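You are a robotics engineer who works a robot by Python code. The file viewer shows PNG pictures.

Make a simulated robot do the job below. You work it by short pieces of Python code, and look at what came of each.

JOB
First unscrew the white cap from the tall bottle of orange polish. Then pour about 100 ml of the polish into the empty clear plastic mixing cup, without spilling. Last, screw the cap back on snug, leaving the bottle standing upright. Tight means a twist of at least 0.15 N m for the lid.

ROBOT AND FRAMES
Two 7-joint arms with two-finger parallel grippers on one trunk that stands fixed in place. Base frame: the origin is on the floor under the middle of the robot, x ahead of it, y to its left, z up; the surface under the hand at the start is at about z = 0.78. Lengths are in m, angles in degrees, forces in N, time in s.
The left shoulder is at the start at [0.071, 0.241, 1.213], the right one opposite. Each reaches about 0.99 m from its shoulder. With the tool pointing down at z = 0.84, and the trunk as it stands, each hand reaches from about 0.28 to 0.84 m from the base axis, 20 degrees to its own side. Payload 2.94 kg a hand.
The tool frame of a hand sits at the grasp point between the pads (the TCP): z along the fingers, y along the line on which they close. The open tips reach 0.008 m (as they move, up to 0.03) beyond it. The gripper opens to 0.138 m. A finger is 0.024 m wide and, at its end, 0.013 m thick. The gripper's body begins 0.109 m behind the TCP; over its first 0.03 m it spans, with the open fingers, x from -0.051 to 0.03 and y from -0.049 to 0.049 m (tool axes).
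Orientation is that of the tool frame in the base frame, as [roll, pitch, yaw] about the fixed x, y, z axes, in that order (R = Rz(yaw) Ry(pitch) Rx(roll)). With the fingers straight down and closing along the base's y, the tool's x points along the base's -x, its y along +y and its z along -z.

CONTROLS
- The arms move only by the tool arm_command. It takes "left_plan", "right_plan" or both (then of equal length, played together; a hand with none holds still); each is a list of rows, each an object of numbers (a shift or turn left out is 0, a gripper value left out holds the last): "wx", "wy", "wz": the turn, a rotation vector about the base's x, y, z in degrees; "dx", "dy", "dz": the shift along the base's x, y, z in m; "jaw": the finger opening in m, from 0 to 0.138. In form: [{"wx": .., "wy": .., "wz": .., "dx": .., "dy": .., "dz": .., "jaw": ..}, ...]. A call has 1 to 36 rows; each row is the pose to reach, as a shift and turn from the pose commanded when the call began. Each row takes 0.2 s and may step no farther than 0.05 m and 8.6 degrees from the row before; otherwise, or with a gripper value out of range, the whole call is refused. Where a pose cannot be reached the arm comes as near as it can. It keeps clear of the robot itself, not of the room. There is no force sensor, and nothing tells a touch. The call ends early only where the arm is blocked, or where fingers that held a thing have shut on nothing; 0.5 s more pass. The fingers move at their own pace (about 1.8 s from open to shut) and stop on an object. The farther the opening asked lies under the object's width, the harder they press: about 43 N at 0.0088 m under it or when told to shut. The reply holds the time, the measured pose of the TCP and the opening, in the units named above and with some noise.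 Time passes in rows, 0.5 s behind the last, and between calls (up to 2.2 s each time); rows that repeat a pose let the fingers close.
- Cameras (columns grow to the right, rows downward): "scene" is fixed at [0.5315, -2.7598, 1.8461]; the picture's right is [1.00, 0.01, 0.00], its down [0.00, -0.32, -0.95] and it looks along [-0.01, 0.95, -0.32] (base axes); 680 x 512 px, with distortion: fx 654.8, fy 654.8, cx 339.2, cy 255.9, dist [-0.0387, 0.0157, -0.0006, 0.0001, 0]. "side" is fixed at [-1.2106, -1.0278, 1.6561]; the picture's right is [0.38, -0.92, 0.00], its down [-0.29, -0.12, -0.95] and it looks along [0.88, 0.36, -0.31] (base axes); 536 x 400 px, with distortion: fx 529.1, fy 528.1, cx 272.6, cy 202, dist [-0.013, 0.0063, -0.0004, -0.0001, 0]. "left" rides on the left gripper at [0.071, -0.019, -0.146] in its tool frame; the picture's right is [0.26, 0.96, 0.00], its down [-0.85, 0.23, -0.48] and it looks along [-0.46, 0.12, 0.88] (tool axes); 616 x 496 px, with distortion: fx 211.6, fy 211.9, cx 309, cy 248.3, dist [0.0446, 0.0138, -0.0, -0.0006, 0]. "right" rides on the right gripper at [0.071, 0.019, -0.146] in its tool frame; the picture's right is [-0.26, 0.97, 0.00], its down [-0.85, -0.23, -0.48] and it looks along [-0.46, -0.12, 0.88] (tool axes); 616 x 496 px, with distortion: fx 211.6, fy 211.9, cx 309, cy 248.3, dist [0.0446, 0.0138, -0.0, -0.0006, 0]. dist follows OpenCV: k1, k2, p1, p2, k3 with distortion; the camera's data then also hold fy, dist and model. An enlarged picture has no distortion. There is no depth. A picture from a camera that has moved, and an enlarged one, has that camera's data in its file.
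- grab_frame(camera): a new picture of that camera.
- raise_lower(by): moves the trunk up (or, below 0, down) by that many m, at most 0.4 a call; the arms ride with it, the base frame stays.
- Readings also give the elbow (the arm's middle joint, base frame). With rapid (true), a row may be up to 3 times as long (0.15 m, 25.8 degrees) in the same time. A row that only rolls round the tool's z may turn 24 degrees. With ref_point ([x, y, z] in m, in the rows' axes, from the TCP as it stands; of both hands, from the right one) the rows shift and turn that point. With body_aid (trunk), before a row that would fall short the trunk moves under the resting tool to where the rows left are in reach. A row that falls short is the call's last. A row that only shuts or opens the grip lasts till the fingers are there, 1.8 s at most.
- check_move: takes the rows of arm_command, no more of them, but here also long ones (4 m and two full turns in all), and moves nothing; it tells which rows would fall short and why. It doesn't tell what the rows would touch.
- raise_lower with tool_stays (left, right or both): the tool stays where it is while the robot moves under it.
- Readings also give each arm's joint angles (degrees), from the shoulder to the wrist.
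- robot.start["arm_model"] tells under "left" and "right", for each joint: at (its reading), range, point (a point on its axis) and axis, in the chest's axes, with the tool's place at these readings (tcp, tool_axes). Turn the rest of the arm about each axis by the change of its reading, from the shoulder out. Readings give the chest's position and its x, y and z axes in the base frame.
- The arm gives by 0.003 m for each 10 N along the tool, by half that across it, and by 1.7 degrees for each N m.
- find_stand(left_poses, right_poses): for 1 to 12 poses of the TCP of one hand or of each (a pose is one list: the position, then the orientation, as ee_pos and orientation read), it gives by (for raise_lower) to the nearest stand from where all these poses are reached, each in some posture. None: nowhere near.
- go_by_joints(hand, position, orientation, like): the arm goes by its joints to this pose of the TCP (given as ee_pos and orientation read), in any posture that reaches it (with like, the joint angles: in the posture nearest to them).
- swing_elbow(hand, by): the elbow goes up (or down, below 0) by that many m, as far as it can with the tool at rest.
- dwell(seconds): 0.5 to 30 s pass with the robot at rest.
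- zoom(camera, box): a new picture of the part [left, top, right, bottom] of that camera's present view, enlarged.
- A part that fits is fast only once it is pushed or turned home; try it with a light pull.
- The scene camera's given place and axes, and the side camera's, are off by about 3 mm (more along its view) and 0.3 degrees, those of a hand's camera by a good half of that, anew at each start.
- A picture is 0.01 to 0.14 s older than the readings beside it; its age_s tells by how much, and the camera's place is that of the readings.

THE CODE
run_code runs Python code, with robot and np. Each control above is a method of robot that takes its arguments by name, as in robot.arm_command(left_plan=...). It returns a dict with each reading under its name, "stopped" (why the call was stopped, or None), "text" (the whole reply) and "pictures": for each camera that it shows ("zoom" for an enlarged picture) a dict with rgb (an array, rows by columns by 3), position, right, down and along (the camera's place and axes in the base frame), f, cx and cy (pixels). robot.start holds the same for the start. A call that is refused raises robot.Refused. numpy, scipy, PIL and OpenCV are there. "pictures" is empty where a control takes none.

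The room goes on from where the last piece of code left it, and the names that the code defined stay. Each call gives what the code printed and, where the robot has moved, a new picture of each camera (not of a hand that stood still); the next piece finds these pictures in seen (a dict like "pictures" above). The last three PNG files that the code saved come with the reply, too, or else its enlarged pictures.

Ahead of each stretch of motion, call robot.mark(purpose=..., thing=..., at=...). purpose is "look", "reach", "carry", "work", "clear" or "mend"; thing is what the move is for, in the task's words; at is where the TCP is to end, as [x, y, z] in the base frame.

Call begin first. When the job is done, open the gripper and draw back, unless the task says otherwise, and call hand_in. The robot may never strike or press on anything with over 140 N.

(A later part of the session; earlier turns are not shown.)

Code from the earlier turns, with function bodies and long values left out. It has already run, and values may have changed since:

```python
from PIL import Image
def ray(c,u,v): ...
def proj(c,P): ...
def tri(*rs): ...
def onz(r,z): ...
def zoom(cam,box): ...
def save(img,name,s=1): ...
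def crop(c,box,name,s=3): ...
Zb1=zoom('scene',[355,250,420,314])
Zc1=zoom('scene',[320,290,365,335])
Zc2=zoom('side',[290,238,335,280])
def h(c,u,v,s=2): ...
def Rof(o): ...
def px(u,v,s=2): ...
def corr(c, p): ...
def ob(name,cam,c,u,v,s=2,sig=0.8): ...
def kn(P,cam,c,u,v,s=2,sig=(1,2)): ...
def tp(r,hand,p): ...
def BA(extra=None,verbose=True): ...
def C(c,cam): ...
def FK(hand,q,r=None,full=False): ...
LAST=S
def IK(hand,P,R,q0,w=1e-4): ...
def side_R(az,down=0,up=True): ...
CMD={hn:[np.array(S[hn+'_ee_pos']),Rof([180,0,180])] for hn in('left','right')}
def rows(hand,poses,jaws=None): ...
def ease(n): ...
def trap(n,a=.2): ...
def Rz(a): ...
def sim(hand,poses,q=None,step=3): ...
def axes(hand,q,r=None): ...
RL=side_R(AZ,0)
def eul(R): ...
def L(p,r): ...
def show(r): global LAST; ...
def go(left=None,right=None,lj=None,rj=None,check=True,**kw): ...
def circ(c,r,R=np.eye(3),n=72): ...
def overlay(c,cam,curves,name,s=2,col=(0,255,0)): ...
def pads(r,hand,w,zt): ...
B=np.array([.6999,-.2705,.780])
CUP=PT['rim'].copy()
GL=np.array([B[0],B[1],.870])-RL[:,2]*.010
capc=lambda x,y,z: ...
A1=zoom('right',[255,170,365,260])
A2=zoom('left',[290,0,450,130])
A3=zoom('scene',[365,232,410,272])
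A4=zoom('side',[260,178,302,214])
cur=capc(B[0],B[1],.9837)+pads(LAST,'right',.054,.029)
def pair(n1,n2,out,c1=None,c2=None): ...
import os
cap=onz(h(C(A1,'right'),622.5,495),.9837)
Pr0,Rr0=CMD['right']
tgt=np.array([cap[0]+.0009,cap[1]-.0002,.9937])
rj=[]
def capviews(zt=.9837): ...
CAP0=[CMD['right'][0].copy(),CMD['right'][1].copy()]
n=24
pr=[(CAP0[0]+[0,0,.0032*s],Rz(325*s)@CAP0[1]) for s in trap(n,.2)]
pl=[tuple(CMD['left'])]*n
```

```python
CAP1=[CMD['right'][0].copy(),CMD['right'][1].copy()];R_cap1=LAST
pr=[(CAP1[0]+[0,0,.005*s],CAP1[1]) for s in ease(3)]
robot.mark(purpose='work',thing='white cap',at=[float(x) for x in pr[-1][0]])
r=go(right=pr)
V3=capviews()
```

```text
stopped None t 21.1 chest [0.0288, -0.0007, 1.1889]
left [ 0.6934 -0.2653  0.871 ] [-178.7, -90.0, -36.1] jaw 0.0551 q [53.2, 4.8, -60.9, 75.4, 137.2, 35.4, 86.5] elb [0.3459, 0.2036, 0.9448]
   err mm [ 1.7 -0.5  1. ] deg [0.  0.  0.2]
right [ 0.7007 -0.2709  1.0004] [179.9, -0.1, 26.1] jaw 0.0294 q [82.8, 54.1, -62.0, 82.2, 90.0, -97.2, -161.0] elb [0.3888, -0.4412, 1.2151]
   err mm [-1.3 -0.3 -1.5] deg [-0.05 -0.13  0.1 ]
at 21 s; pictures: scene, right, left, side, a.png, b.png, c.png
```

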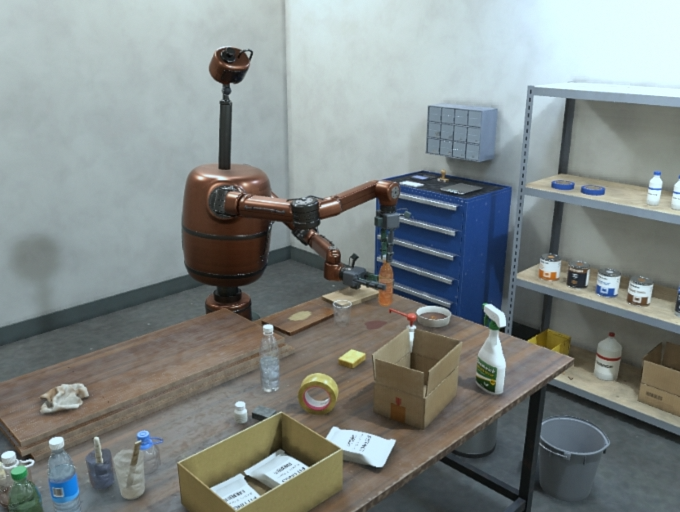

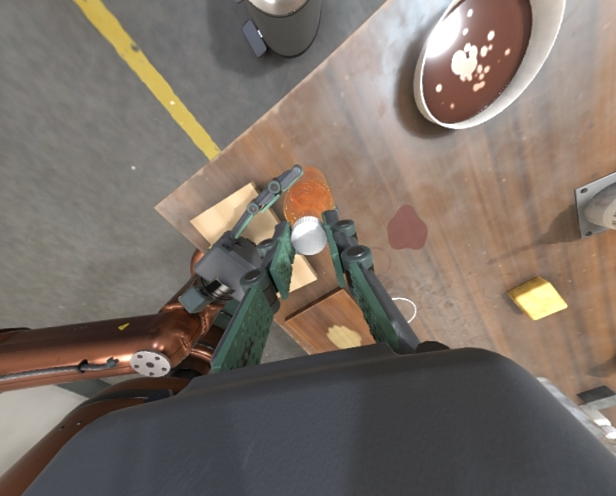

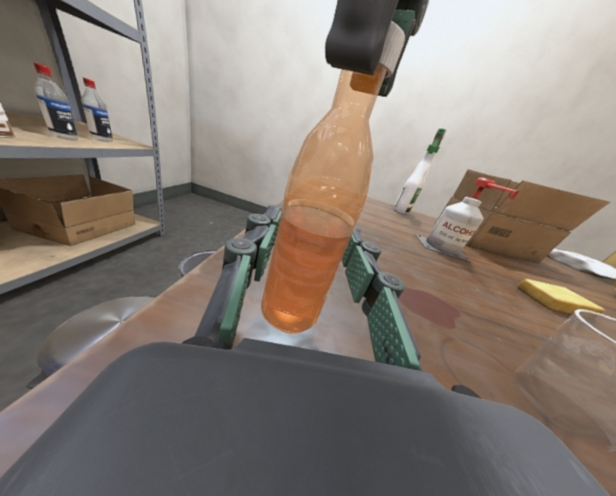

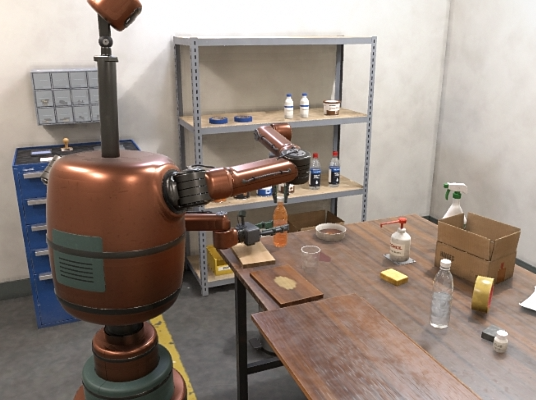

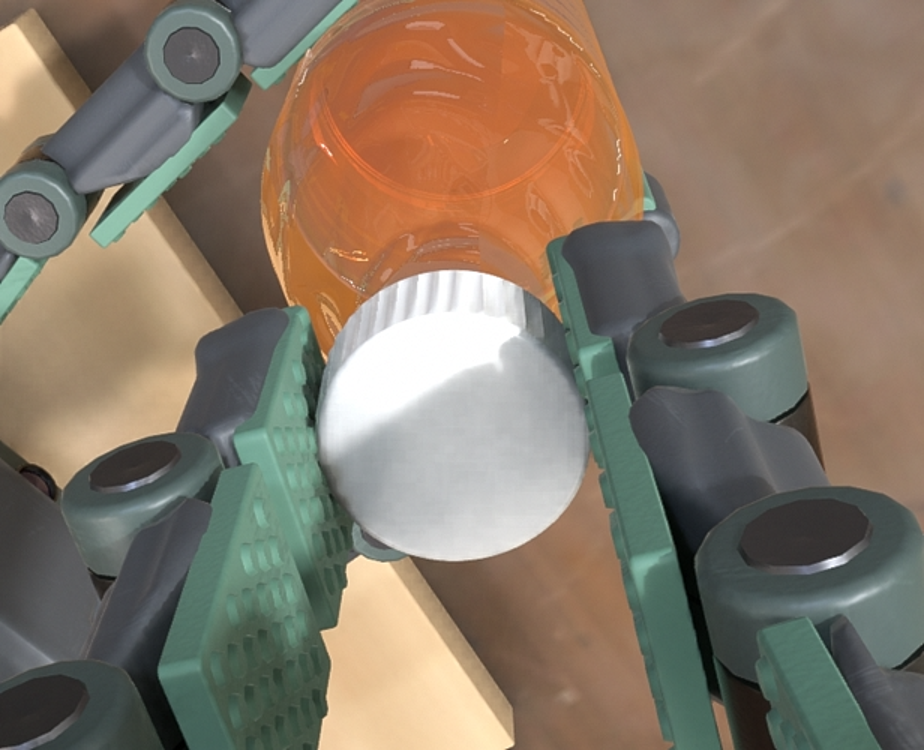

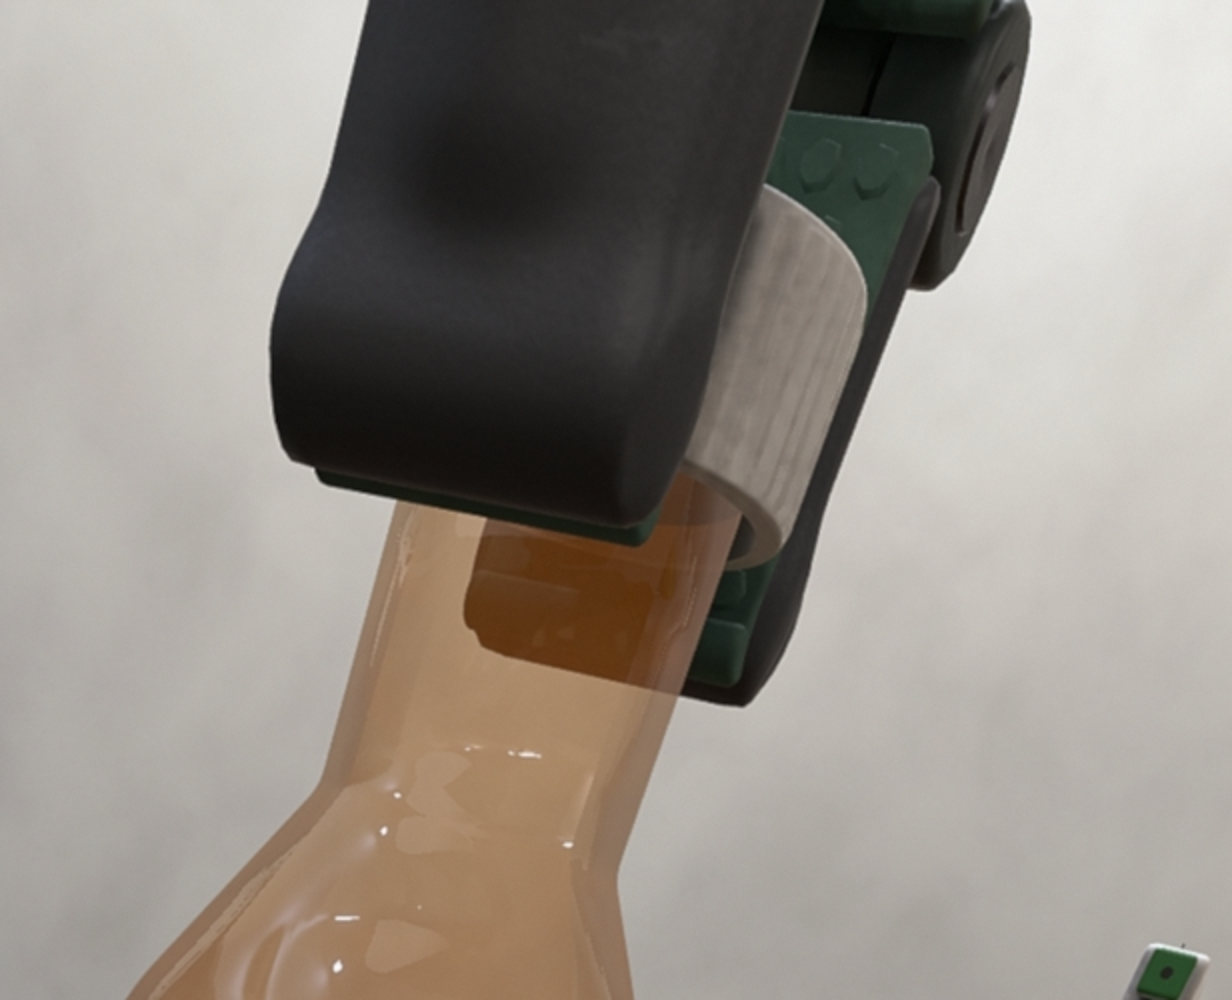

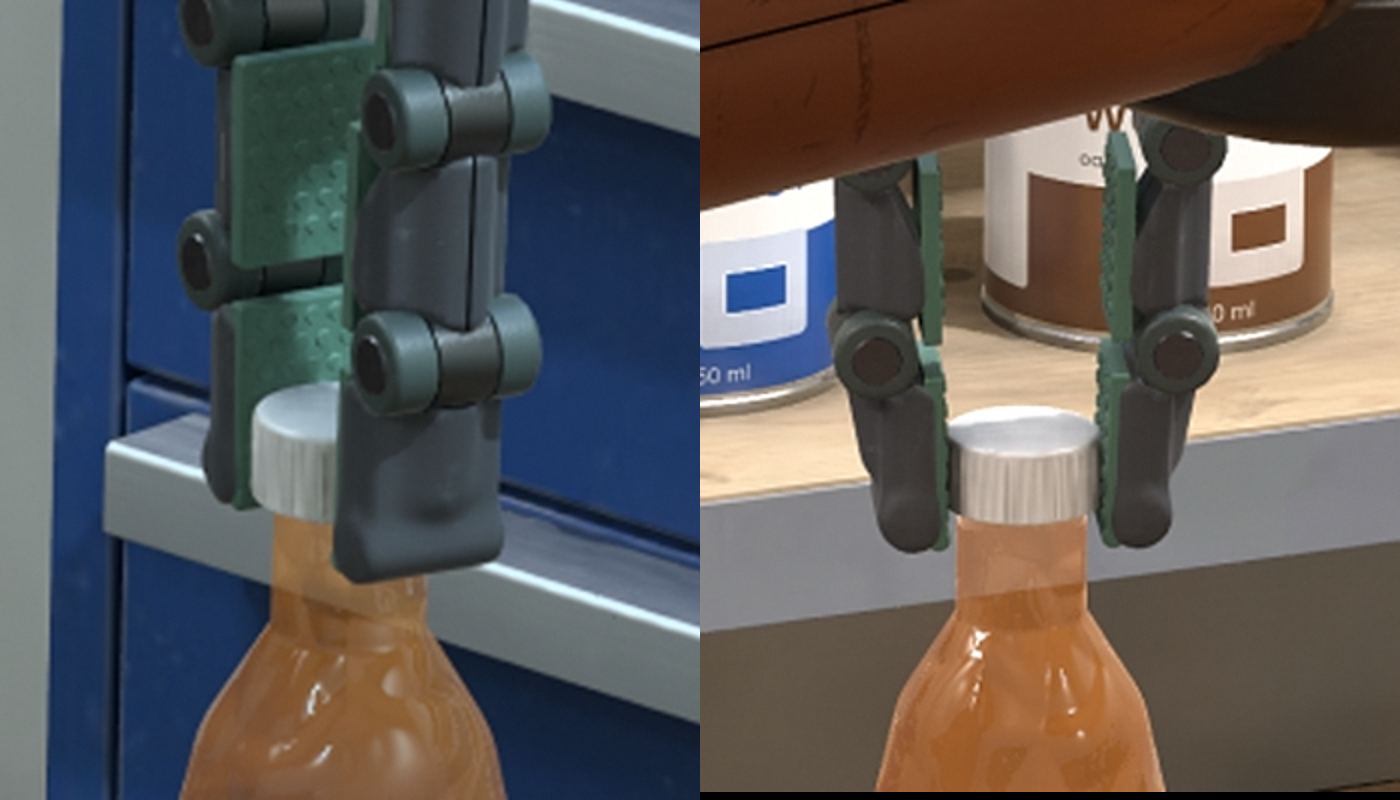

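```python
P0=CMD['right'][0].copy();tgt=CAP1[0]+[0,0,.060]
pr=[(P0+(tgt-P0)*s,CAP1[1]) for s in ease(6)]
robot.mark(purpose='carry',thing='white cap',at=[float(x) for x in tgt])
r=go(right=pr)
M1=zoom('left',[290,0,450,130]);M2=zoom('left',[130,30,520,345]);M3=zoom('right',[255,170,365,270])
save(M1['rgb'],'a.png',2);save(M2['rgb'],'b.png',2);save(M3['rgb'],'c.png',2)
```

```text
stopped None t 22.7 chest [0.0288, -0.0007, 1.1889]
left [ 0.6924 -0.2649  0.8702] [143.2, -89.9, 1.9] jaw 0.0551 q [53.3, 4.9, -60.9, 75.4, 137.4, 35.4, 86.5] elb [0.3456, 0.2038, 0.948]
   err mm [ 0.7 -0.1  0.2] deg [-0.   0.1  0.1]
right [ 0.7018 -0.2699  1.0561] [180.0, -0.2, 26.1] jaw 0.0294 q [86.9, 54.2, -60.0, 80.2, 92.1, -102.0, -161.4] elb [0.3901, -0.4381, 1.2388]
   err mm [-0.2  0.7 -0.8] deg [ 0.09 -0.18  0.1 ]
at 23 s; pictures: scene, right, left, side, a.png, b.png, c.png
```

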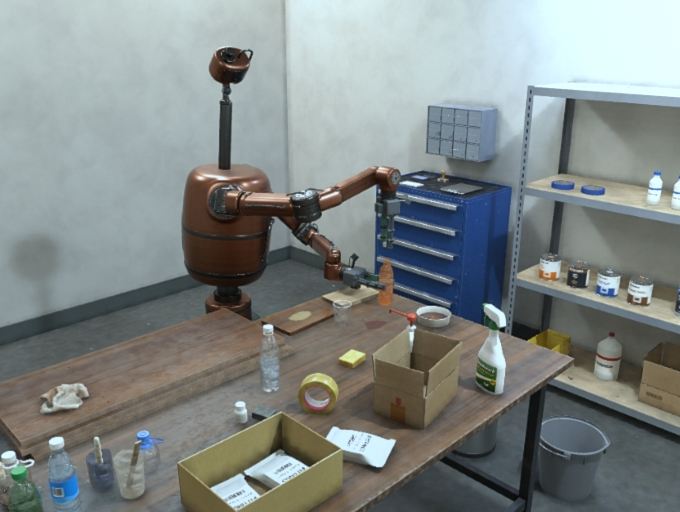

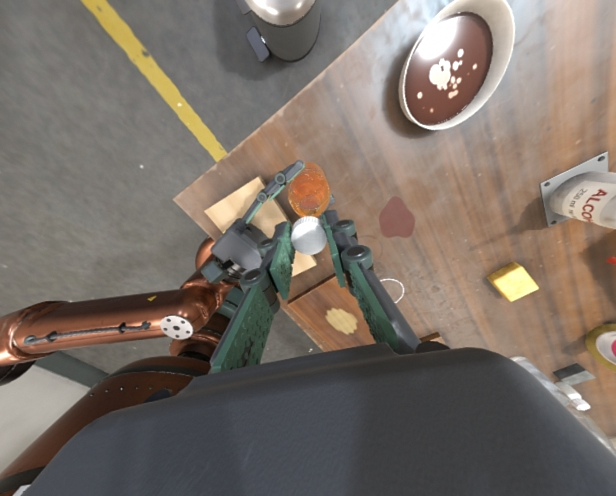

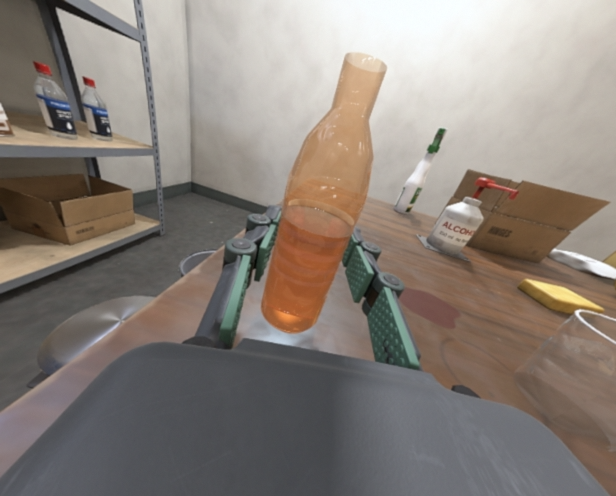

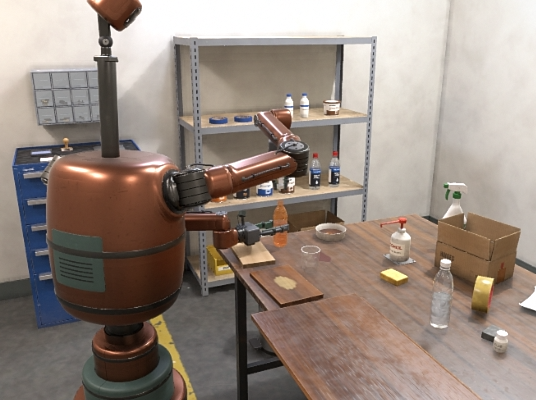

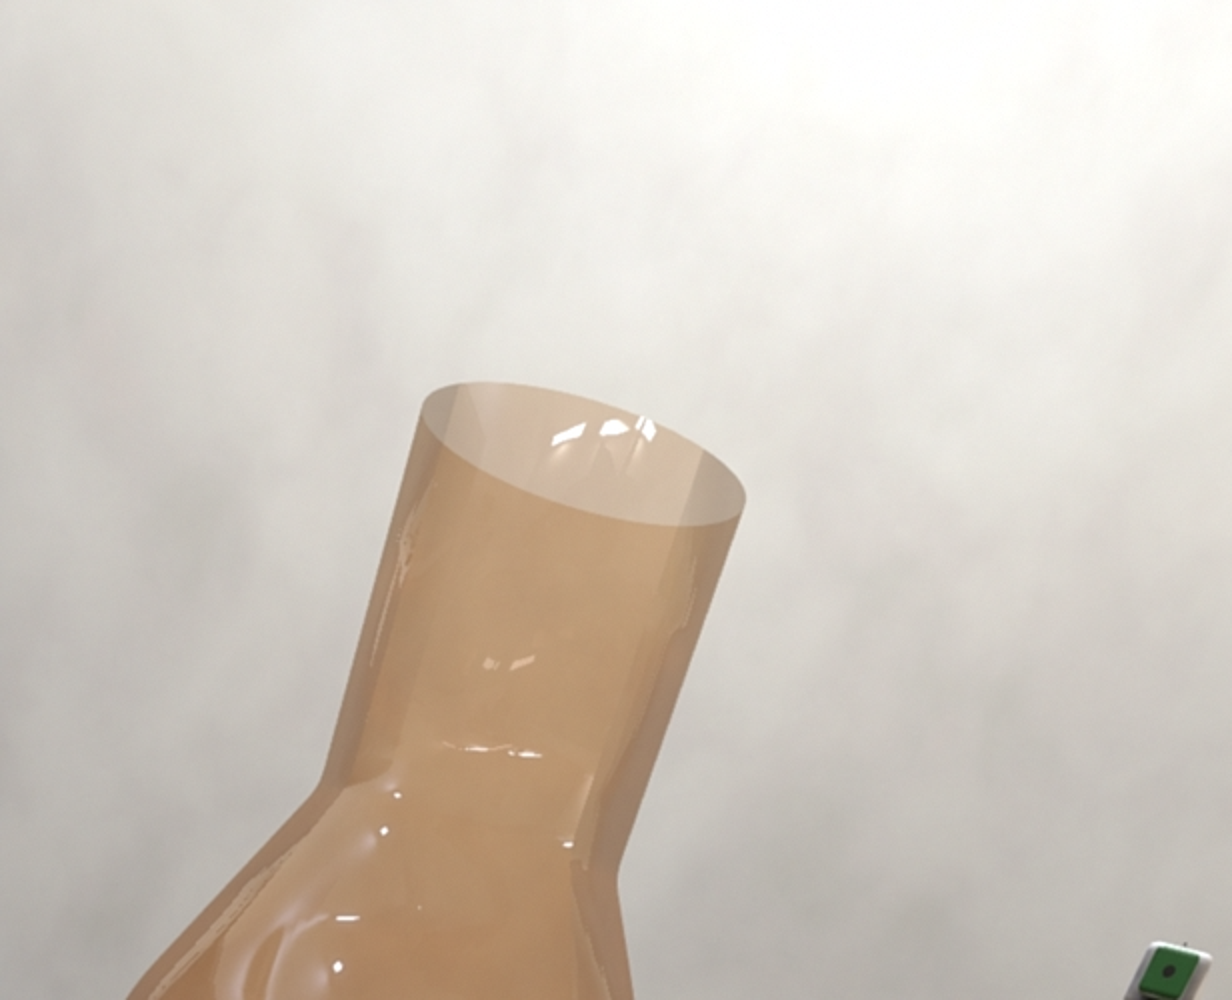

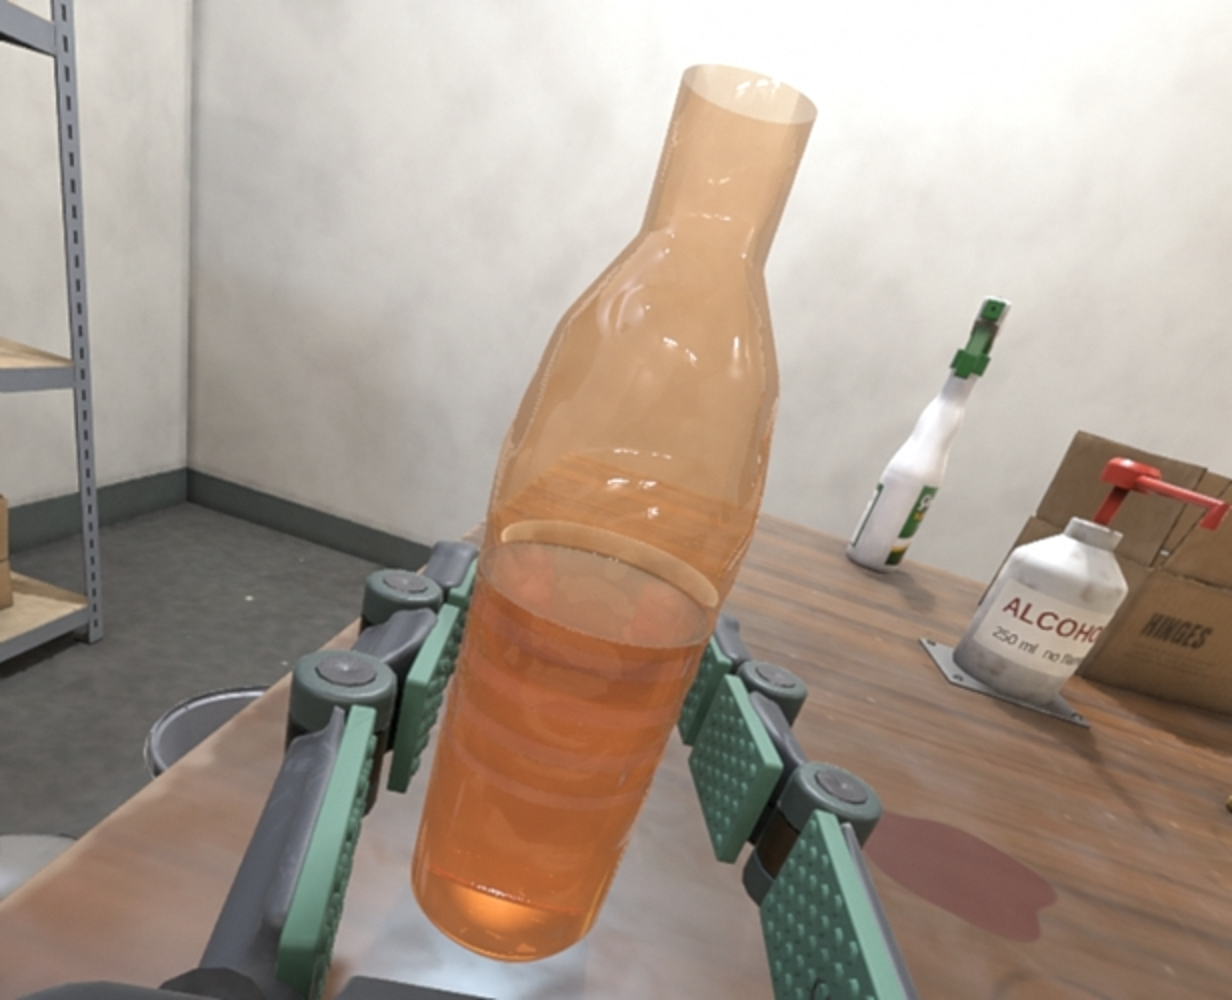

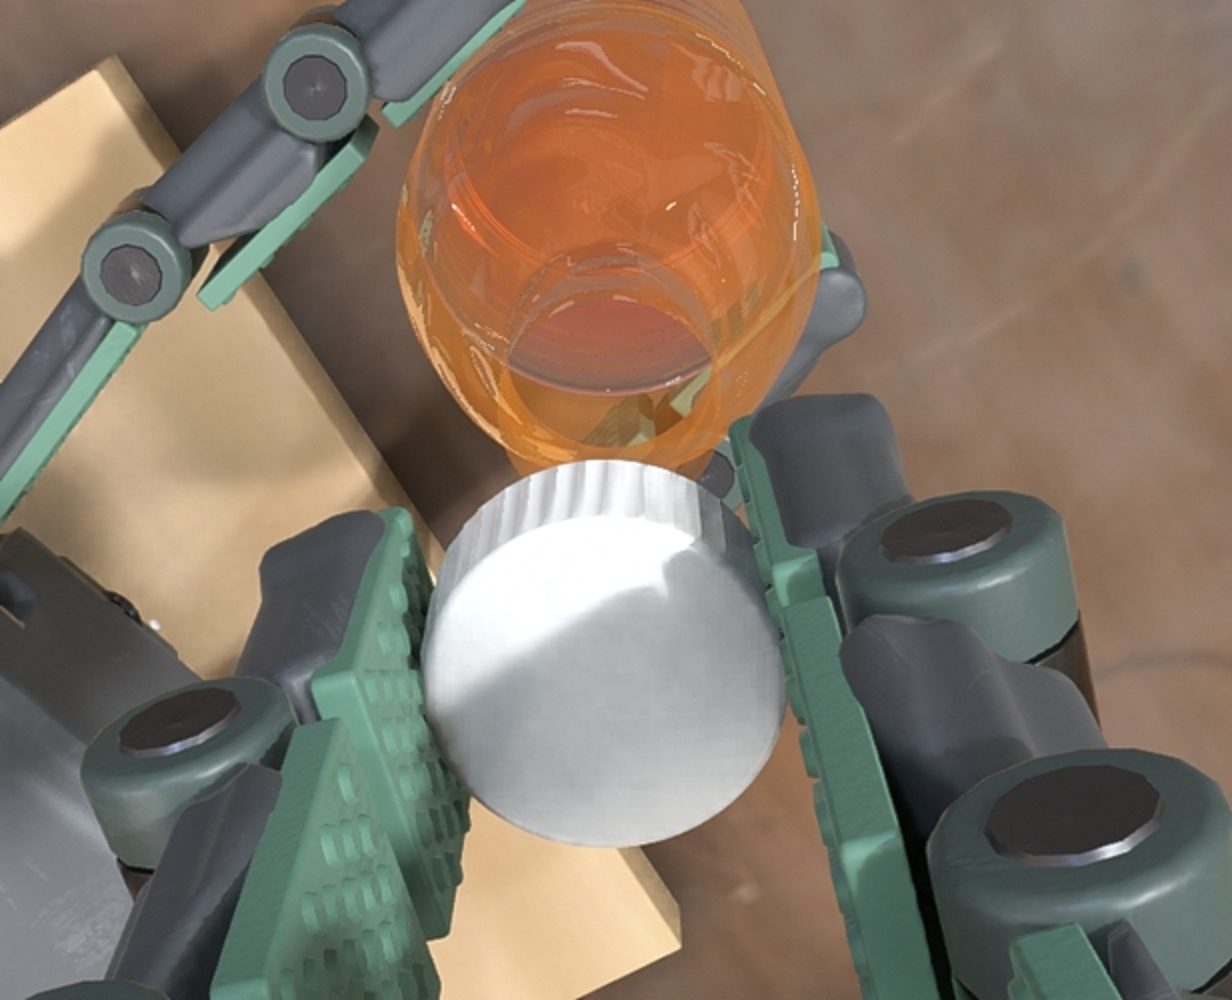

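```python
R_open=LAST
BX=np.array([.7005,-.2704])
def rz(c,cam,u,v,ax=BX):
    o,d=h(C(c,cam),u,v);t=((ax-o[:2])@d[:2])/(d[:2]@d[:2]);p=o+t*d
    return np.linalg.norm(p[:2]-ax),p[2]
for pts in ([(817,112),(790,195),(764,272),(773,330),(779,385),(772,440),(760,510),(735,575),(718,615),(680,715),(640,820),(598,925)],[(682,78),(660,160),(641,230),(600,275),(560,320),(530,385),(500,455),(485,530),(475,580),(450,690),(425,790),(413,880)]):
    print([tuple(np.round(np.array(rz(M2,'left',*p))*1000-[0,780],1).tolist()) for p in pts])
print([tuple(np.round(np.array(rz(Zb1,'scene',*p,ax=B[:2]))*1000-[0,780],1).tolist()) for p in [(612,225),(570,290),(553,340),(542,395),(541,450),(539,600),(536,750),(535,840),(560,878),(709,228),(748,292),(763,340),(772,400),(769,460),(764,600),(760,750),(757,845),(728,882)]])
print('cup',[tuple(np.round(np.array(rz(Zc1,'scene',*p,ax=CUP[:2]))*1000-[0,780],1).tolist()) for p in [(467,330),(476,450),(489,620),(502,775),(882,335),(871,450),(855,620),(840,778)]])
print('cup',[tuple(np.round(np.array(rz(Zc2,'side',*p,ax=CUP[:2]))*1000-[0,780],1).tolist()) for p in [(327,230),(334,350),(342,480),(350,598),(676,240),(663,350),(648,480),(634,608)]])
PZ=np.array([0,8,125,142,160,179,201])/1000;PR=np.array([20,28.5,28.5,26.5,22.5,12,12])/1000
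def vol(th,head=0,wall=.001):
    # ml that stay in the bottle at tilt th with the level 'head' over the lip
    z=np.linspace(.001,.201,801);r=np.interp(z,PZ,PR)-wall;t=np.radians(th)
    lipz=.201*np.cos(t)-(PR[-1]-wall)*np.sin(t)+head
    d=np.clip((z*np.cos(t)-lipz)/np.sin(t),-r,r)
    A=r*r*np.arccos(d/r)-d*np.sqrt(r*r-d*d)
    return A.mean()*.2*1e6
for wall in (.0005,.001,.002):
    z=np.linspace(.001,.1055,200);print('wall',wall,'V0',(np.pi*(np.interp(z,PZ,PR)-wall)**2).mean()*.1045e6,[(t,round(vol(t,0,wall))) for t in (70,75,78,80,82,84,85,86,87,88,89,90,92)])
```

```text
[(11.2, 202.5), (11.6, 190.3), (11.8, 178.0), (17.1, 169.3), (22.0, 160.6), (24.7, 150.7), (27.8, 137.1), (28.1, 122.3), (28.0, 112.4), (28.6, 85.3), (29.4, 51.8), (29.9, 11.3)]
[(12.8, 201.3), (12.8, 189.5), (12.7, 178.5), (18.1, 169.4), (23.5, 159.9), (26.3, 146.9), (29.2, 131.9), (28.8, 115.1), (28.6, 102.9), (28.7, 72.4), (29.4, 39.7), (27.2, 5.3)]
[(12.5, 177.0), (22.6, 159.4), (26.6, 145.8), (29.1, 130.9), (29.0, 116.1), (28.7, 75.2), (28.6, 33.9), (28.4, 8.9), (21.8, -1.5), (11.9, 176.9), (22.1, 160.1), (26.2, 147.4), (28.9, 131.3), (28.6, 115.1), (28.4, 77.0), (28.5, 35.7), (28.5, 9.4), (21.3, -1.2)]
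cup [(33.9, 82.2), (32.4, 60.4), (30.3, 29.3), (28.1, 0.7), (35.4, 81.5), (33.7, 60.6), (31.2, 29.5), (28.9, 0.4)]
cup [(34.5, 81.4), (32.7, 55.4), (30.6, 26.9), (28.5, 0.9), (34.6, 81.6), (32.7, 57.7), (30.5, 29.2), (28.5, 0.9)]
wall 0.0005 V0 252.93012702432736 [(70, 359), (75, 330), (78, 300), (80, 272), (82, 238), (84, 201), (85, 182), (86, 164), (87, 145), (88, 127), (89, 109), (90, 92), (92, 60)]
wall 0.001 V0 243.90747724611404 [(70, 348), (75, 321), (78, 294), (80, 267), (82, 234), (84, 198), (85, 180), (86, 162), (87, 143), (88, 125), (89, 108), (90, 91), (92, 59)]
wall 0.002 V0 226.35462233813786 [(70, 327), (75, 304), (78, 280), (80, 256), (82, 226), (84, 192), (85, 175), (86, 157), (87, 140), (88, 122), (89, 105), (90, 89), (92, 58)]
at 23 s; pictures: none, as the robot has not moved
```

```python
U=RL[:,1].copy();LIP=np.array([.111,.012,.0095]);AX0=np.array([-.090,0,.0095])
def pourpose(th):
    hh=np.interp(th,[60,70,76,82,87,95],[.052,.036,.028,.020,.016,.014])
    lip=CUP-U*.009+[0,0,hh];R=RL@Rz(th)
    return lip-R@LIP,R
def clear(P,R):
    rimp=circ(CUP,.0355);q=(rimp-(P+R@AX0))@R
    zz=np.linspace(0,.201,202);rr=np.interp(zz,PZ,PR)
    d=np.hypot(q[:,0][:,None]-zz,np.hypot(q[:,1],q[:,2])[:,None]-rr).min()
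    low=min((P+R@(AX0+[z,r,0]))[2] for z,r in zip(PZ,PR))
    body=min((P+R@np.array([x,y,-.13]))[2] for x,y in((-.051,.049),(.03,.049)))
    return d,low,body
PE,_=pourpose(76)
def carry(t):
    sm=lambda x:(lambda y:y*y*(3-2*y))(np.clip(x,0,1))
    s=sm((t-.06)/.78);th=76*sm((t-.08)/.92)
    P=GL+(PE-GL)*s
    P[2]=GL[2]+.020*sm(t/.2)+(PE[2]-GL[2]-.020)*sm((t-.5)/.5)
    return P,RL@Rz(th)
n=30
plc=[carry(t) for t in np.arange(1,n+1)/n]
for P,R in plc[::2]+[pourpose(t) for t in (76,82,87,90)]:
    lip=P+R@LIP
    print(P.round(3),round(np.degrees(np.arccos(R[2,0]))),'lip',round((lip-CUP)@U,3),round(lip[2],3),np.round(clear(P,R),3))
sim('left',plc+[pourpose(88)],step=6)
print(robot.check_move(left_plan=rows('left',plc+[pourpose(t) for t in (82,87,92)]))['text'])
```

```text
[ 0.692 -0.265  0.871] 0 lip -0.247 0.982 [0.198 0.781 0.82 ]
[ 0.691 -0.265  0.88 ] 0 lip -0.246 0.991 [0.197 0.79  0.829]
[ 0.686 -0.27   0.889] 2 lip -0.237 0.999 [0.191 0.798 0.836]
[ 0.678 -0.277  0.89 ] 6 lip -0.219 0.999 [0.181 0.798 0.834]
[ 0.667 -0.286  0.89 ] 11 lip -0.195 0.997 [0.167 0.798 0.831]
[ 0.655 -0.297  0.89 ] 18 lip -0.167 0.992 [0.148 0.798 0.827]
[ 0.641 -0.309  0.89 ] 25 lip -0.136 0.986 [0.127 0.8   0.823]
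[ 0.627 -0.321  0.89 ] 33 lip -0.106 0.976 [0.105 0.804 0.821]
[ 0.614 -0.333  0.889] 41 lip -0.077 0.965 [0.083 0.809 0.819]
[ 0.602 -0.343  0.888] 49 lip -0.052 0.951 [0.063 0.813 0.818]
[ 0.592 -0.351  0.886] 57 lip -0.032 0.936 [0.046 0.817 0.817]
[ 0.586 -0.357  0.883] 64 lip -0.018 0.922 [0.032 0.822 0.817]
[ 0.583 -0.359  0.881] 69 lip -0.012 0.909 [0.022 0.826 0.817]
[ 0.583 -0.359  0.879] 74 lip -0.01 0.899 [0.016 0.829 0.818]
[ 0.583 -0.359  0.878] 76 lip -0.009 0.894 [0.013 0.83  0.818]
[ 0.583 -0.359  0.878] 76 lip -0.009 0.893 [0.013 0.831 0.818]
[ 0.584 -0.359  0.882] 82 lip -0.009 0.885 [0.011 0.842 0.826]
[ 0.584 -0.359  0.887] 87 lip -0.009 0.881 [0.01  0.855 0.836]
[ 0.583 -0.359  0.893] 90 lip -0.009 0.881 [0.011 0.864 0.844]
0 [ 0.692 -0.265  0.871] [ 53.   5. -61.  76. 138.  35.  86.] 0.0 elb [0.35 0.2  0.95] wr [ 0.48 -0.12  0.87]
6 [ 0.678 -0.277  0.89 ] [ 56.   5. -63.  78. 141.  40.  80.] 0.0 elb [0.36 0.2  0.96] wr [ 0.47 -0.13  0.89]
12 [ 0.641 -0.309  0.89 ] [ 60.   3. -71.  79. 142.  48.  65.] 0.0 elb [0.36 0.18 0.97] wr [ 0.43 -0.16  0.89]
18 [ 0.602 -0.343  0.888] [ 65.  -1. -79.  78. 144.  56.  46.] 0.0 elb [0.37 0.14 1.  ] wr [ 0.39 -0.2   0.89]
24 [ 0.583 -0.359  0.881] [ 69.  -5. -85.  76. 147.  61.  31.] 0.0 elb [0.37 0.12 1.02] wr [ 0.37 -0.21  0.88]
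30 [ 0.584 -0.359  0.889] [ 75.  -5. -89.  76. 151.  64.  17.] 0.0 elb [0.38 0.11 1.04] wr [ 0.37 -0.21  0.89]
every row is in reach
at 23 s; pictures: scene, side
```

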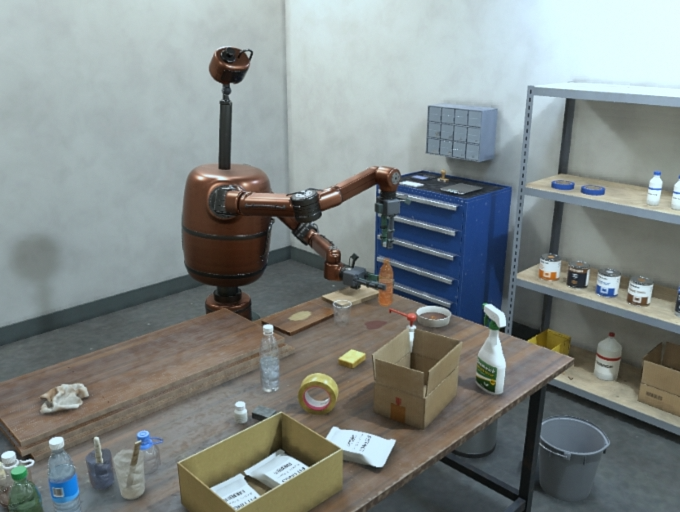

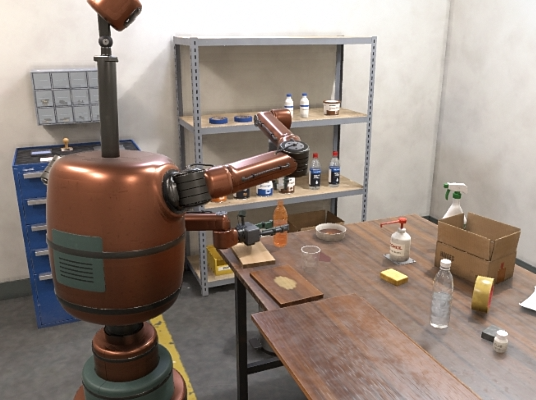

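```python
robot.mark(purpose='carry',thing='bottle of orange polish, to the mixing cup',at=[float(x) for x in plc[-1][0]])
r=go(left=plc,check=False)
def tilt(r):
    R=Rof(r['left_orientation']);lip=np.array(r['left_ee_pos'])+R@LIP
    return round(np.degrees(np.arccos(R[2,0])),2),(np.array([(lip-CUP)@U,(lip-CUP)@RL[:,2],lip[2]-CUP[2]])*1000).round(1)
print(tilt(r))
def pourviews():
    a=zoom('left',[200,0,616,340]);b=zoom('scene',[320,290,365,335]);c=zoom('side',[290,238,335,280])
    save(a['rgb'],'a.png',2);save(b['rgb'],'b.png',2);save(c['rgb'],'c.png',2)
    return a,b,c
W0=pourviews()
```

```text
stopped None t 28.9 chest [0.028, -0.0009, 1.1909]
left [ 0.5843 -0.3601  0.8775] [-90.2, -14.3, -124.8] jaw 0.0551 q [70.8, -5.0, -86.3, 74.8, 148.0, 62.0, 26.6] elb [0.3717, 0.115, 1.024]
   err mm [ 1.1 -0.6 -0.6] deg [-0.14  0.33  0.15]
right [ 0.7005 -0.2709  1.0571] [179.9, -0.1, 26.1] jaw 0.0294 q [86.8, 54.3, -60.1, 80.2, 92.1, -102.0, -161.5] elb [0.3909, -0.4387, 1.2431]
   err mm [-1.5 -0.3  0.2] deg [-0.05 -0.13  0.1 ]
(np.float64(75.7), array([-9.2,  1.6, 27.9]))
at 29 s; pictures: scene, left, side, a.png, b.png, c.png
```

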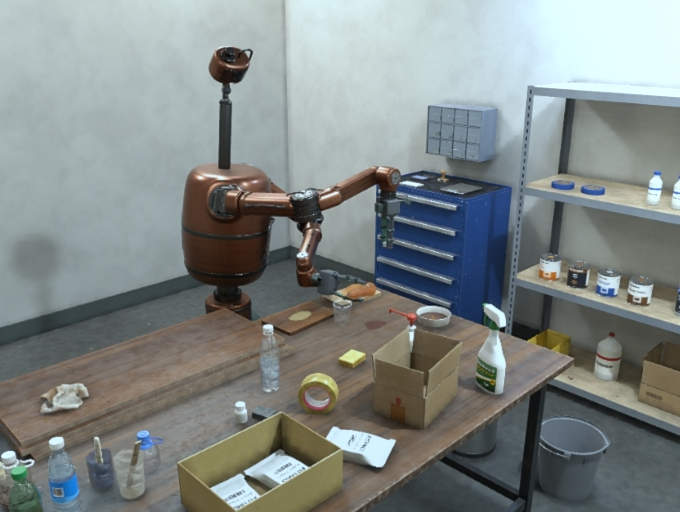

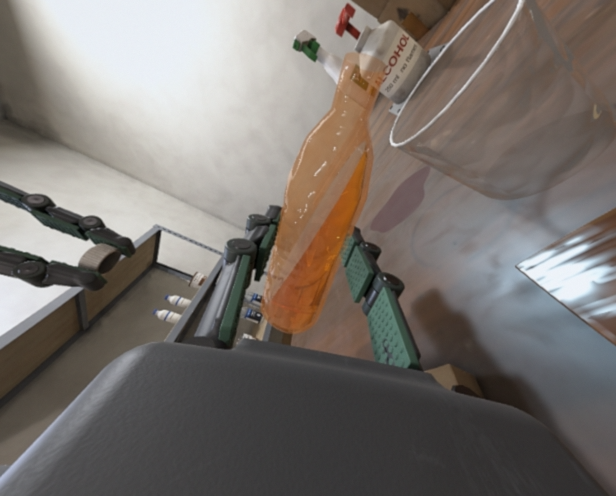

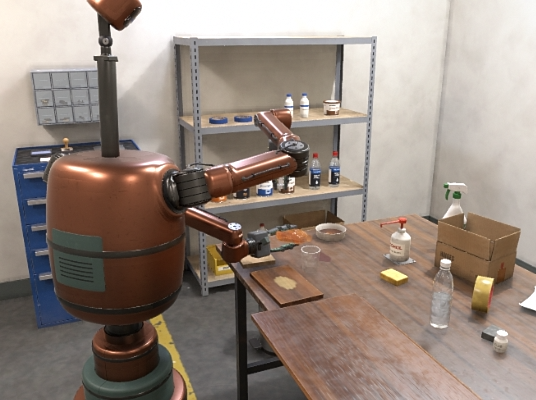

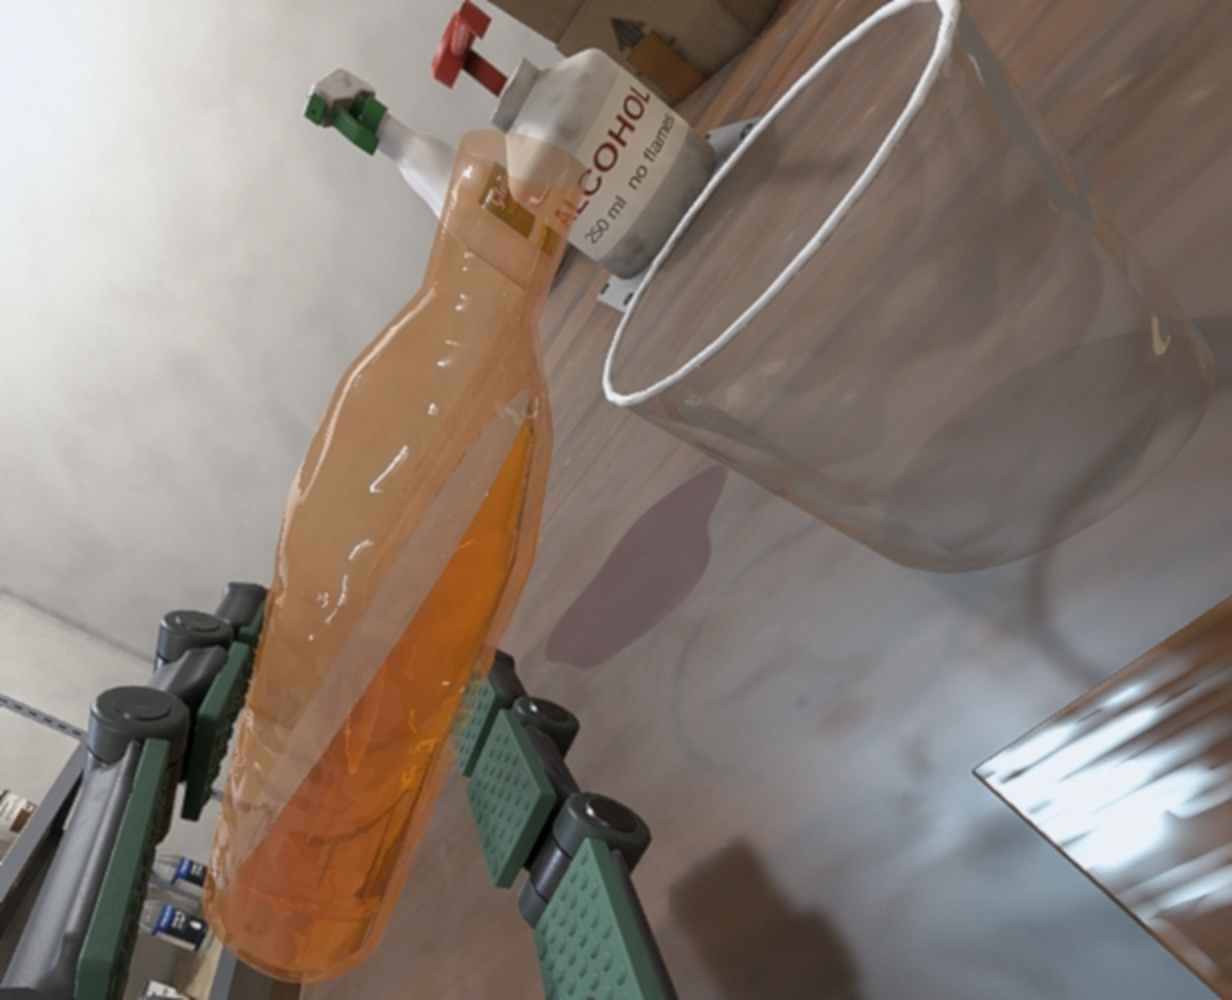

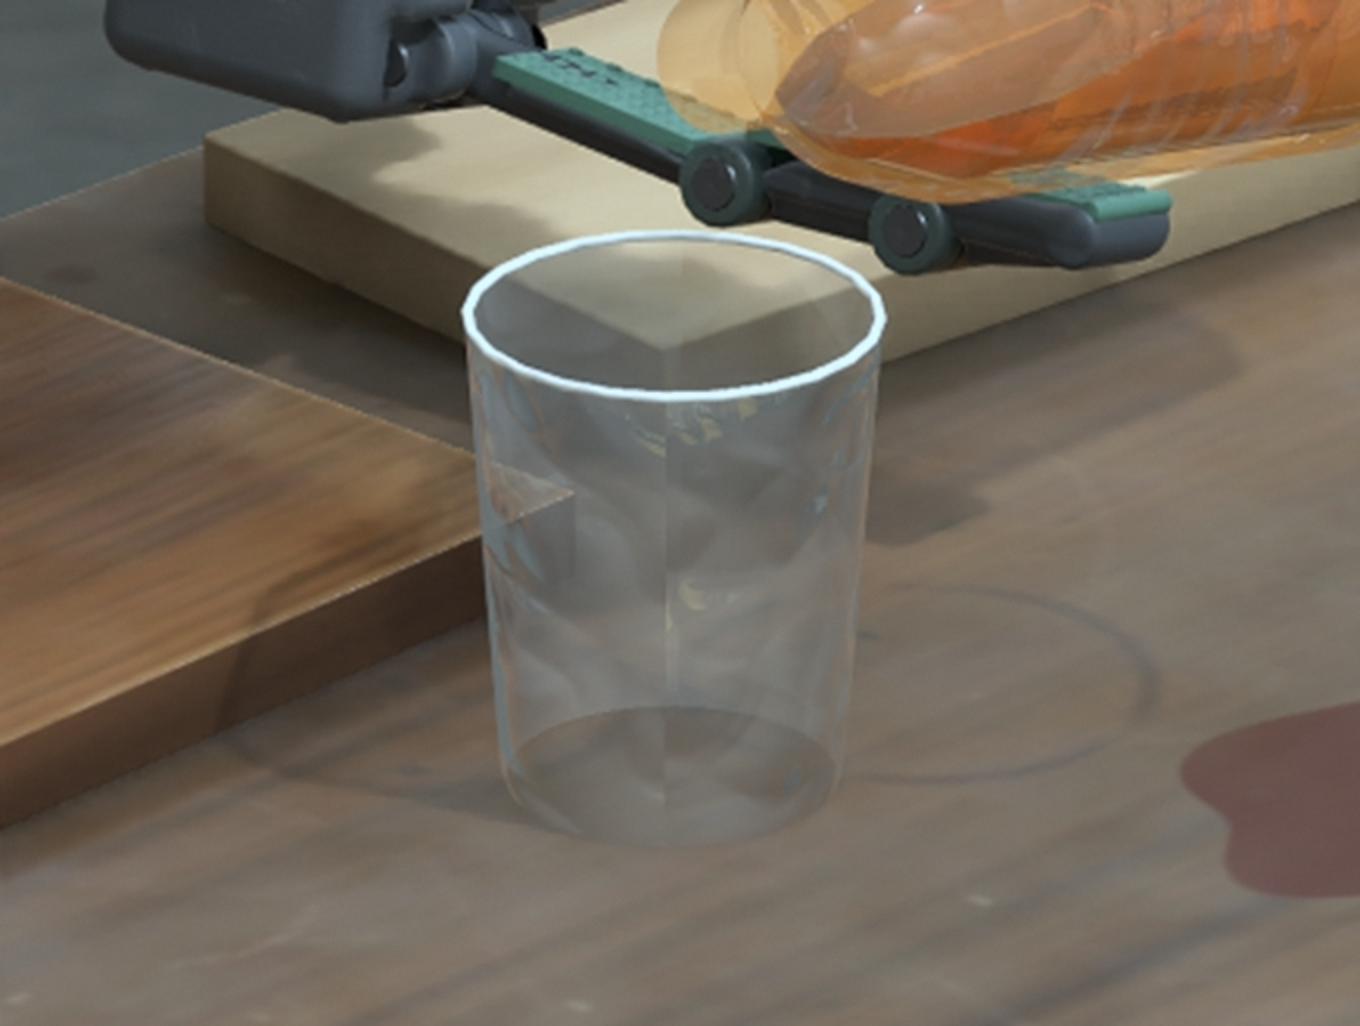

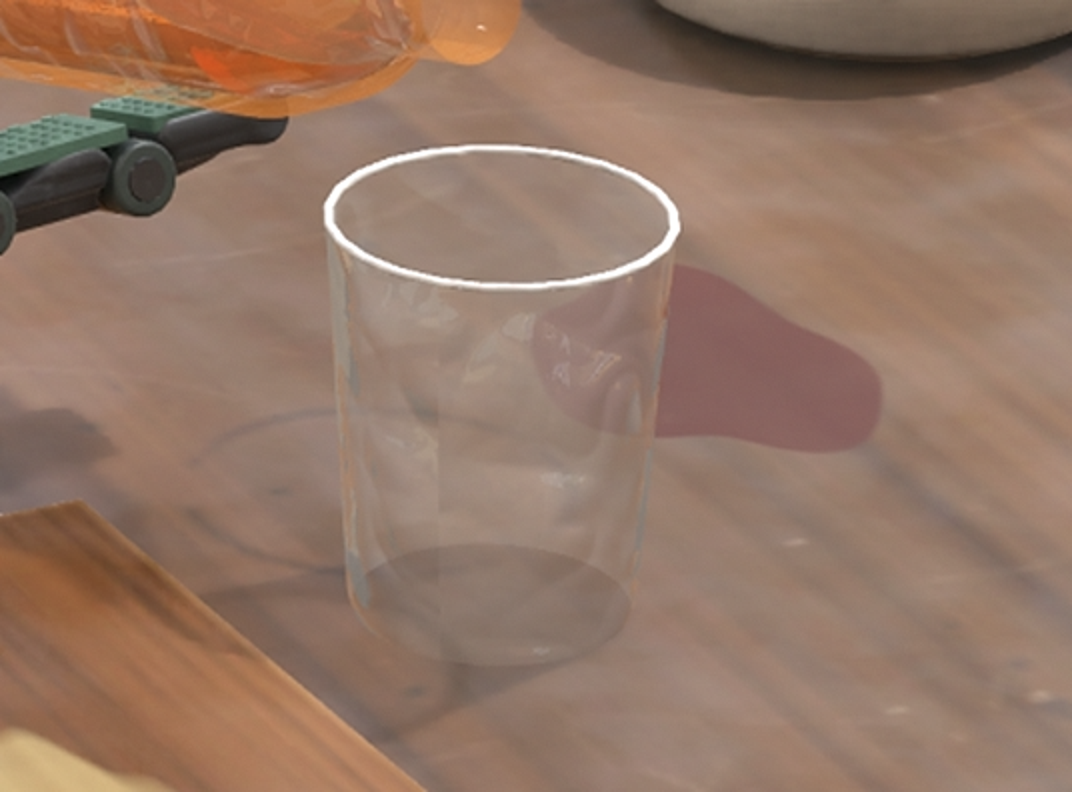

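```python
pl=[pourpose(76+9.5*s) for s in trap(12,.25)]
robot.mark(purpose='work',thing='pour the polish into the mixing cup',at=[float(x) for x in pl[-1][0]])
r=go(left=pl,check=False);print(tilt(r))
W1=pourviews()
```

```text
stopped None t 31.6 chest [0.0281, -0.0009, 1.1906]
left [ 0.5851 -0.3587  0.8857] [-90.1, -4.5, -124.9] jaw 0.0551 q [71.2, -4.4, -85.8, 75.9, 148.6, 62.3, 16.2] elb [0.3737, 0.1172, 1.0278]
   err mm [ 1.3 -0.1 -0.1] deg [0.06 0.08 0.09]
right [ 0.7005 -0.2708  1.0572] [179.9, -0.1, 26.1] jaw 0.0294 q [86.8, 54.3, -60.1, 80.2, 92.1, -102.0, -161.5] elb [0.3901, -0.4375, 1.2406]
   err mm [-1.5 -0.2  0.3] deg [-0.05 -0.13  0.1 ]
(np.float64(85.5), array([-9.7,  1.3, 17.1]))
at 32 s; pictures: scene, left, side, a.png, b.png, c.png
```

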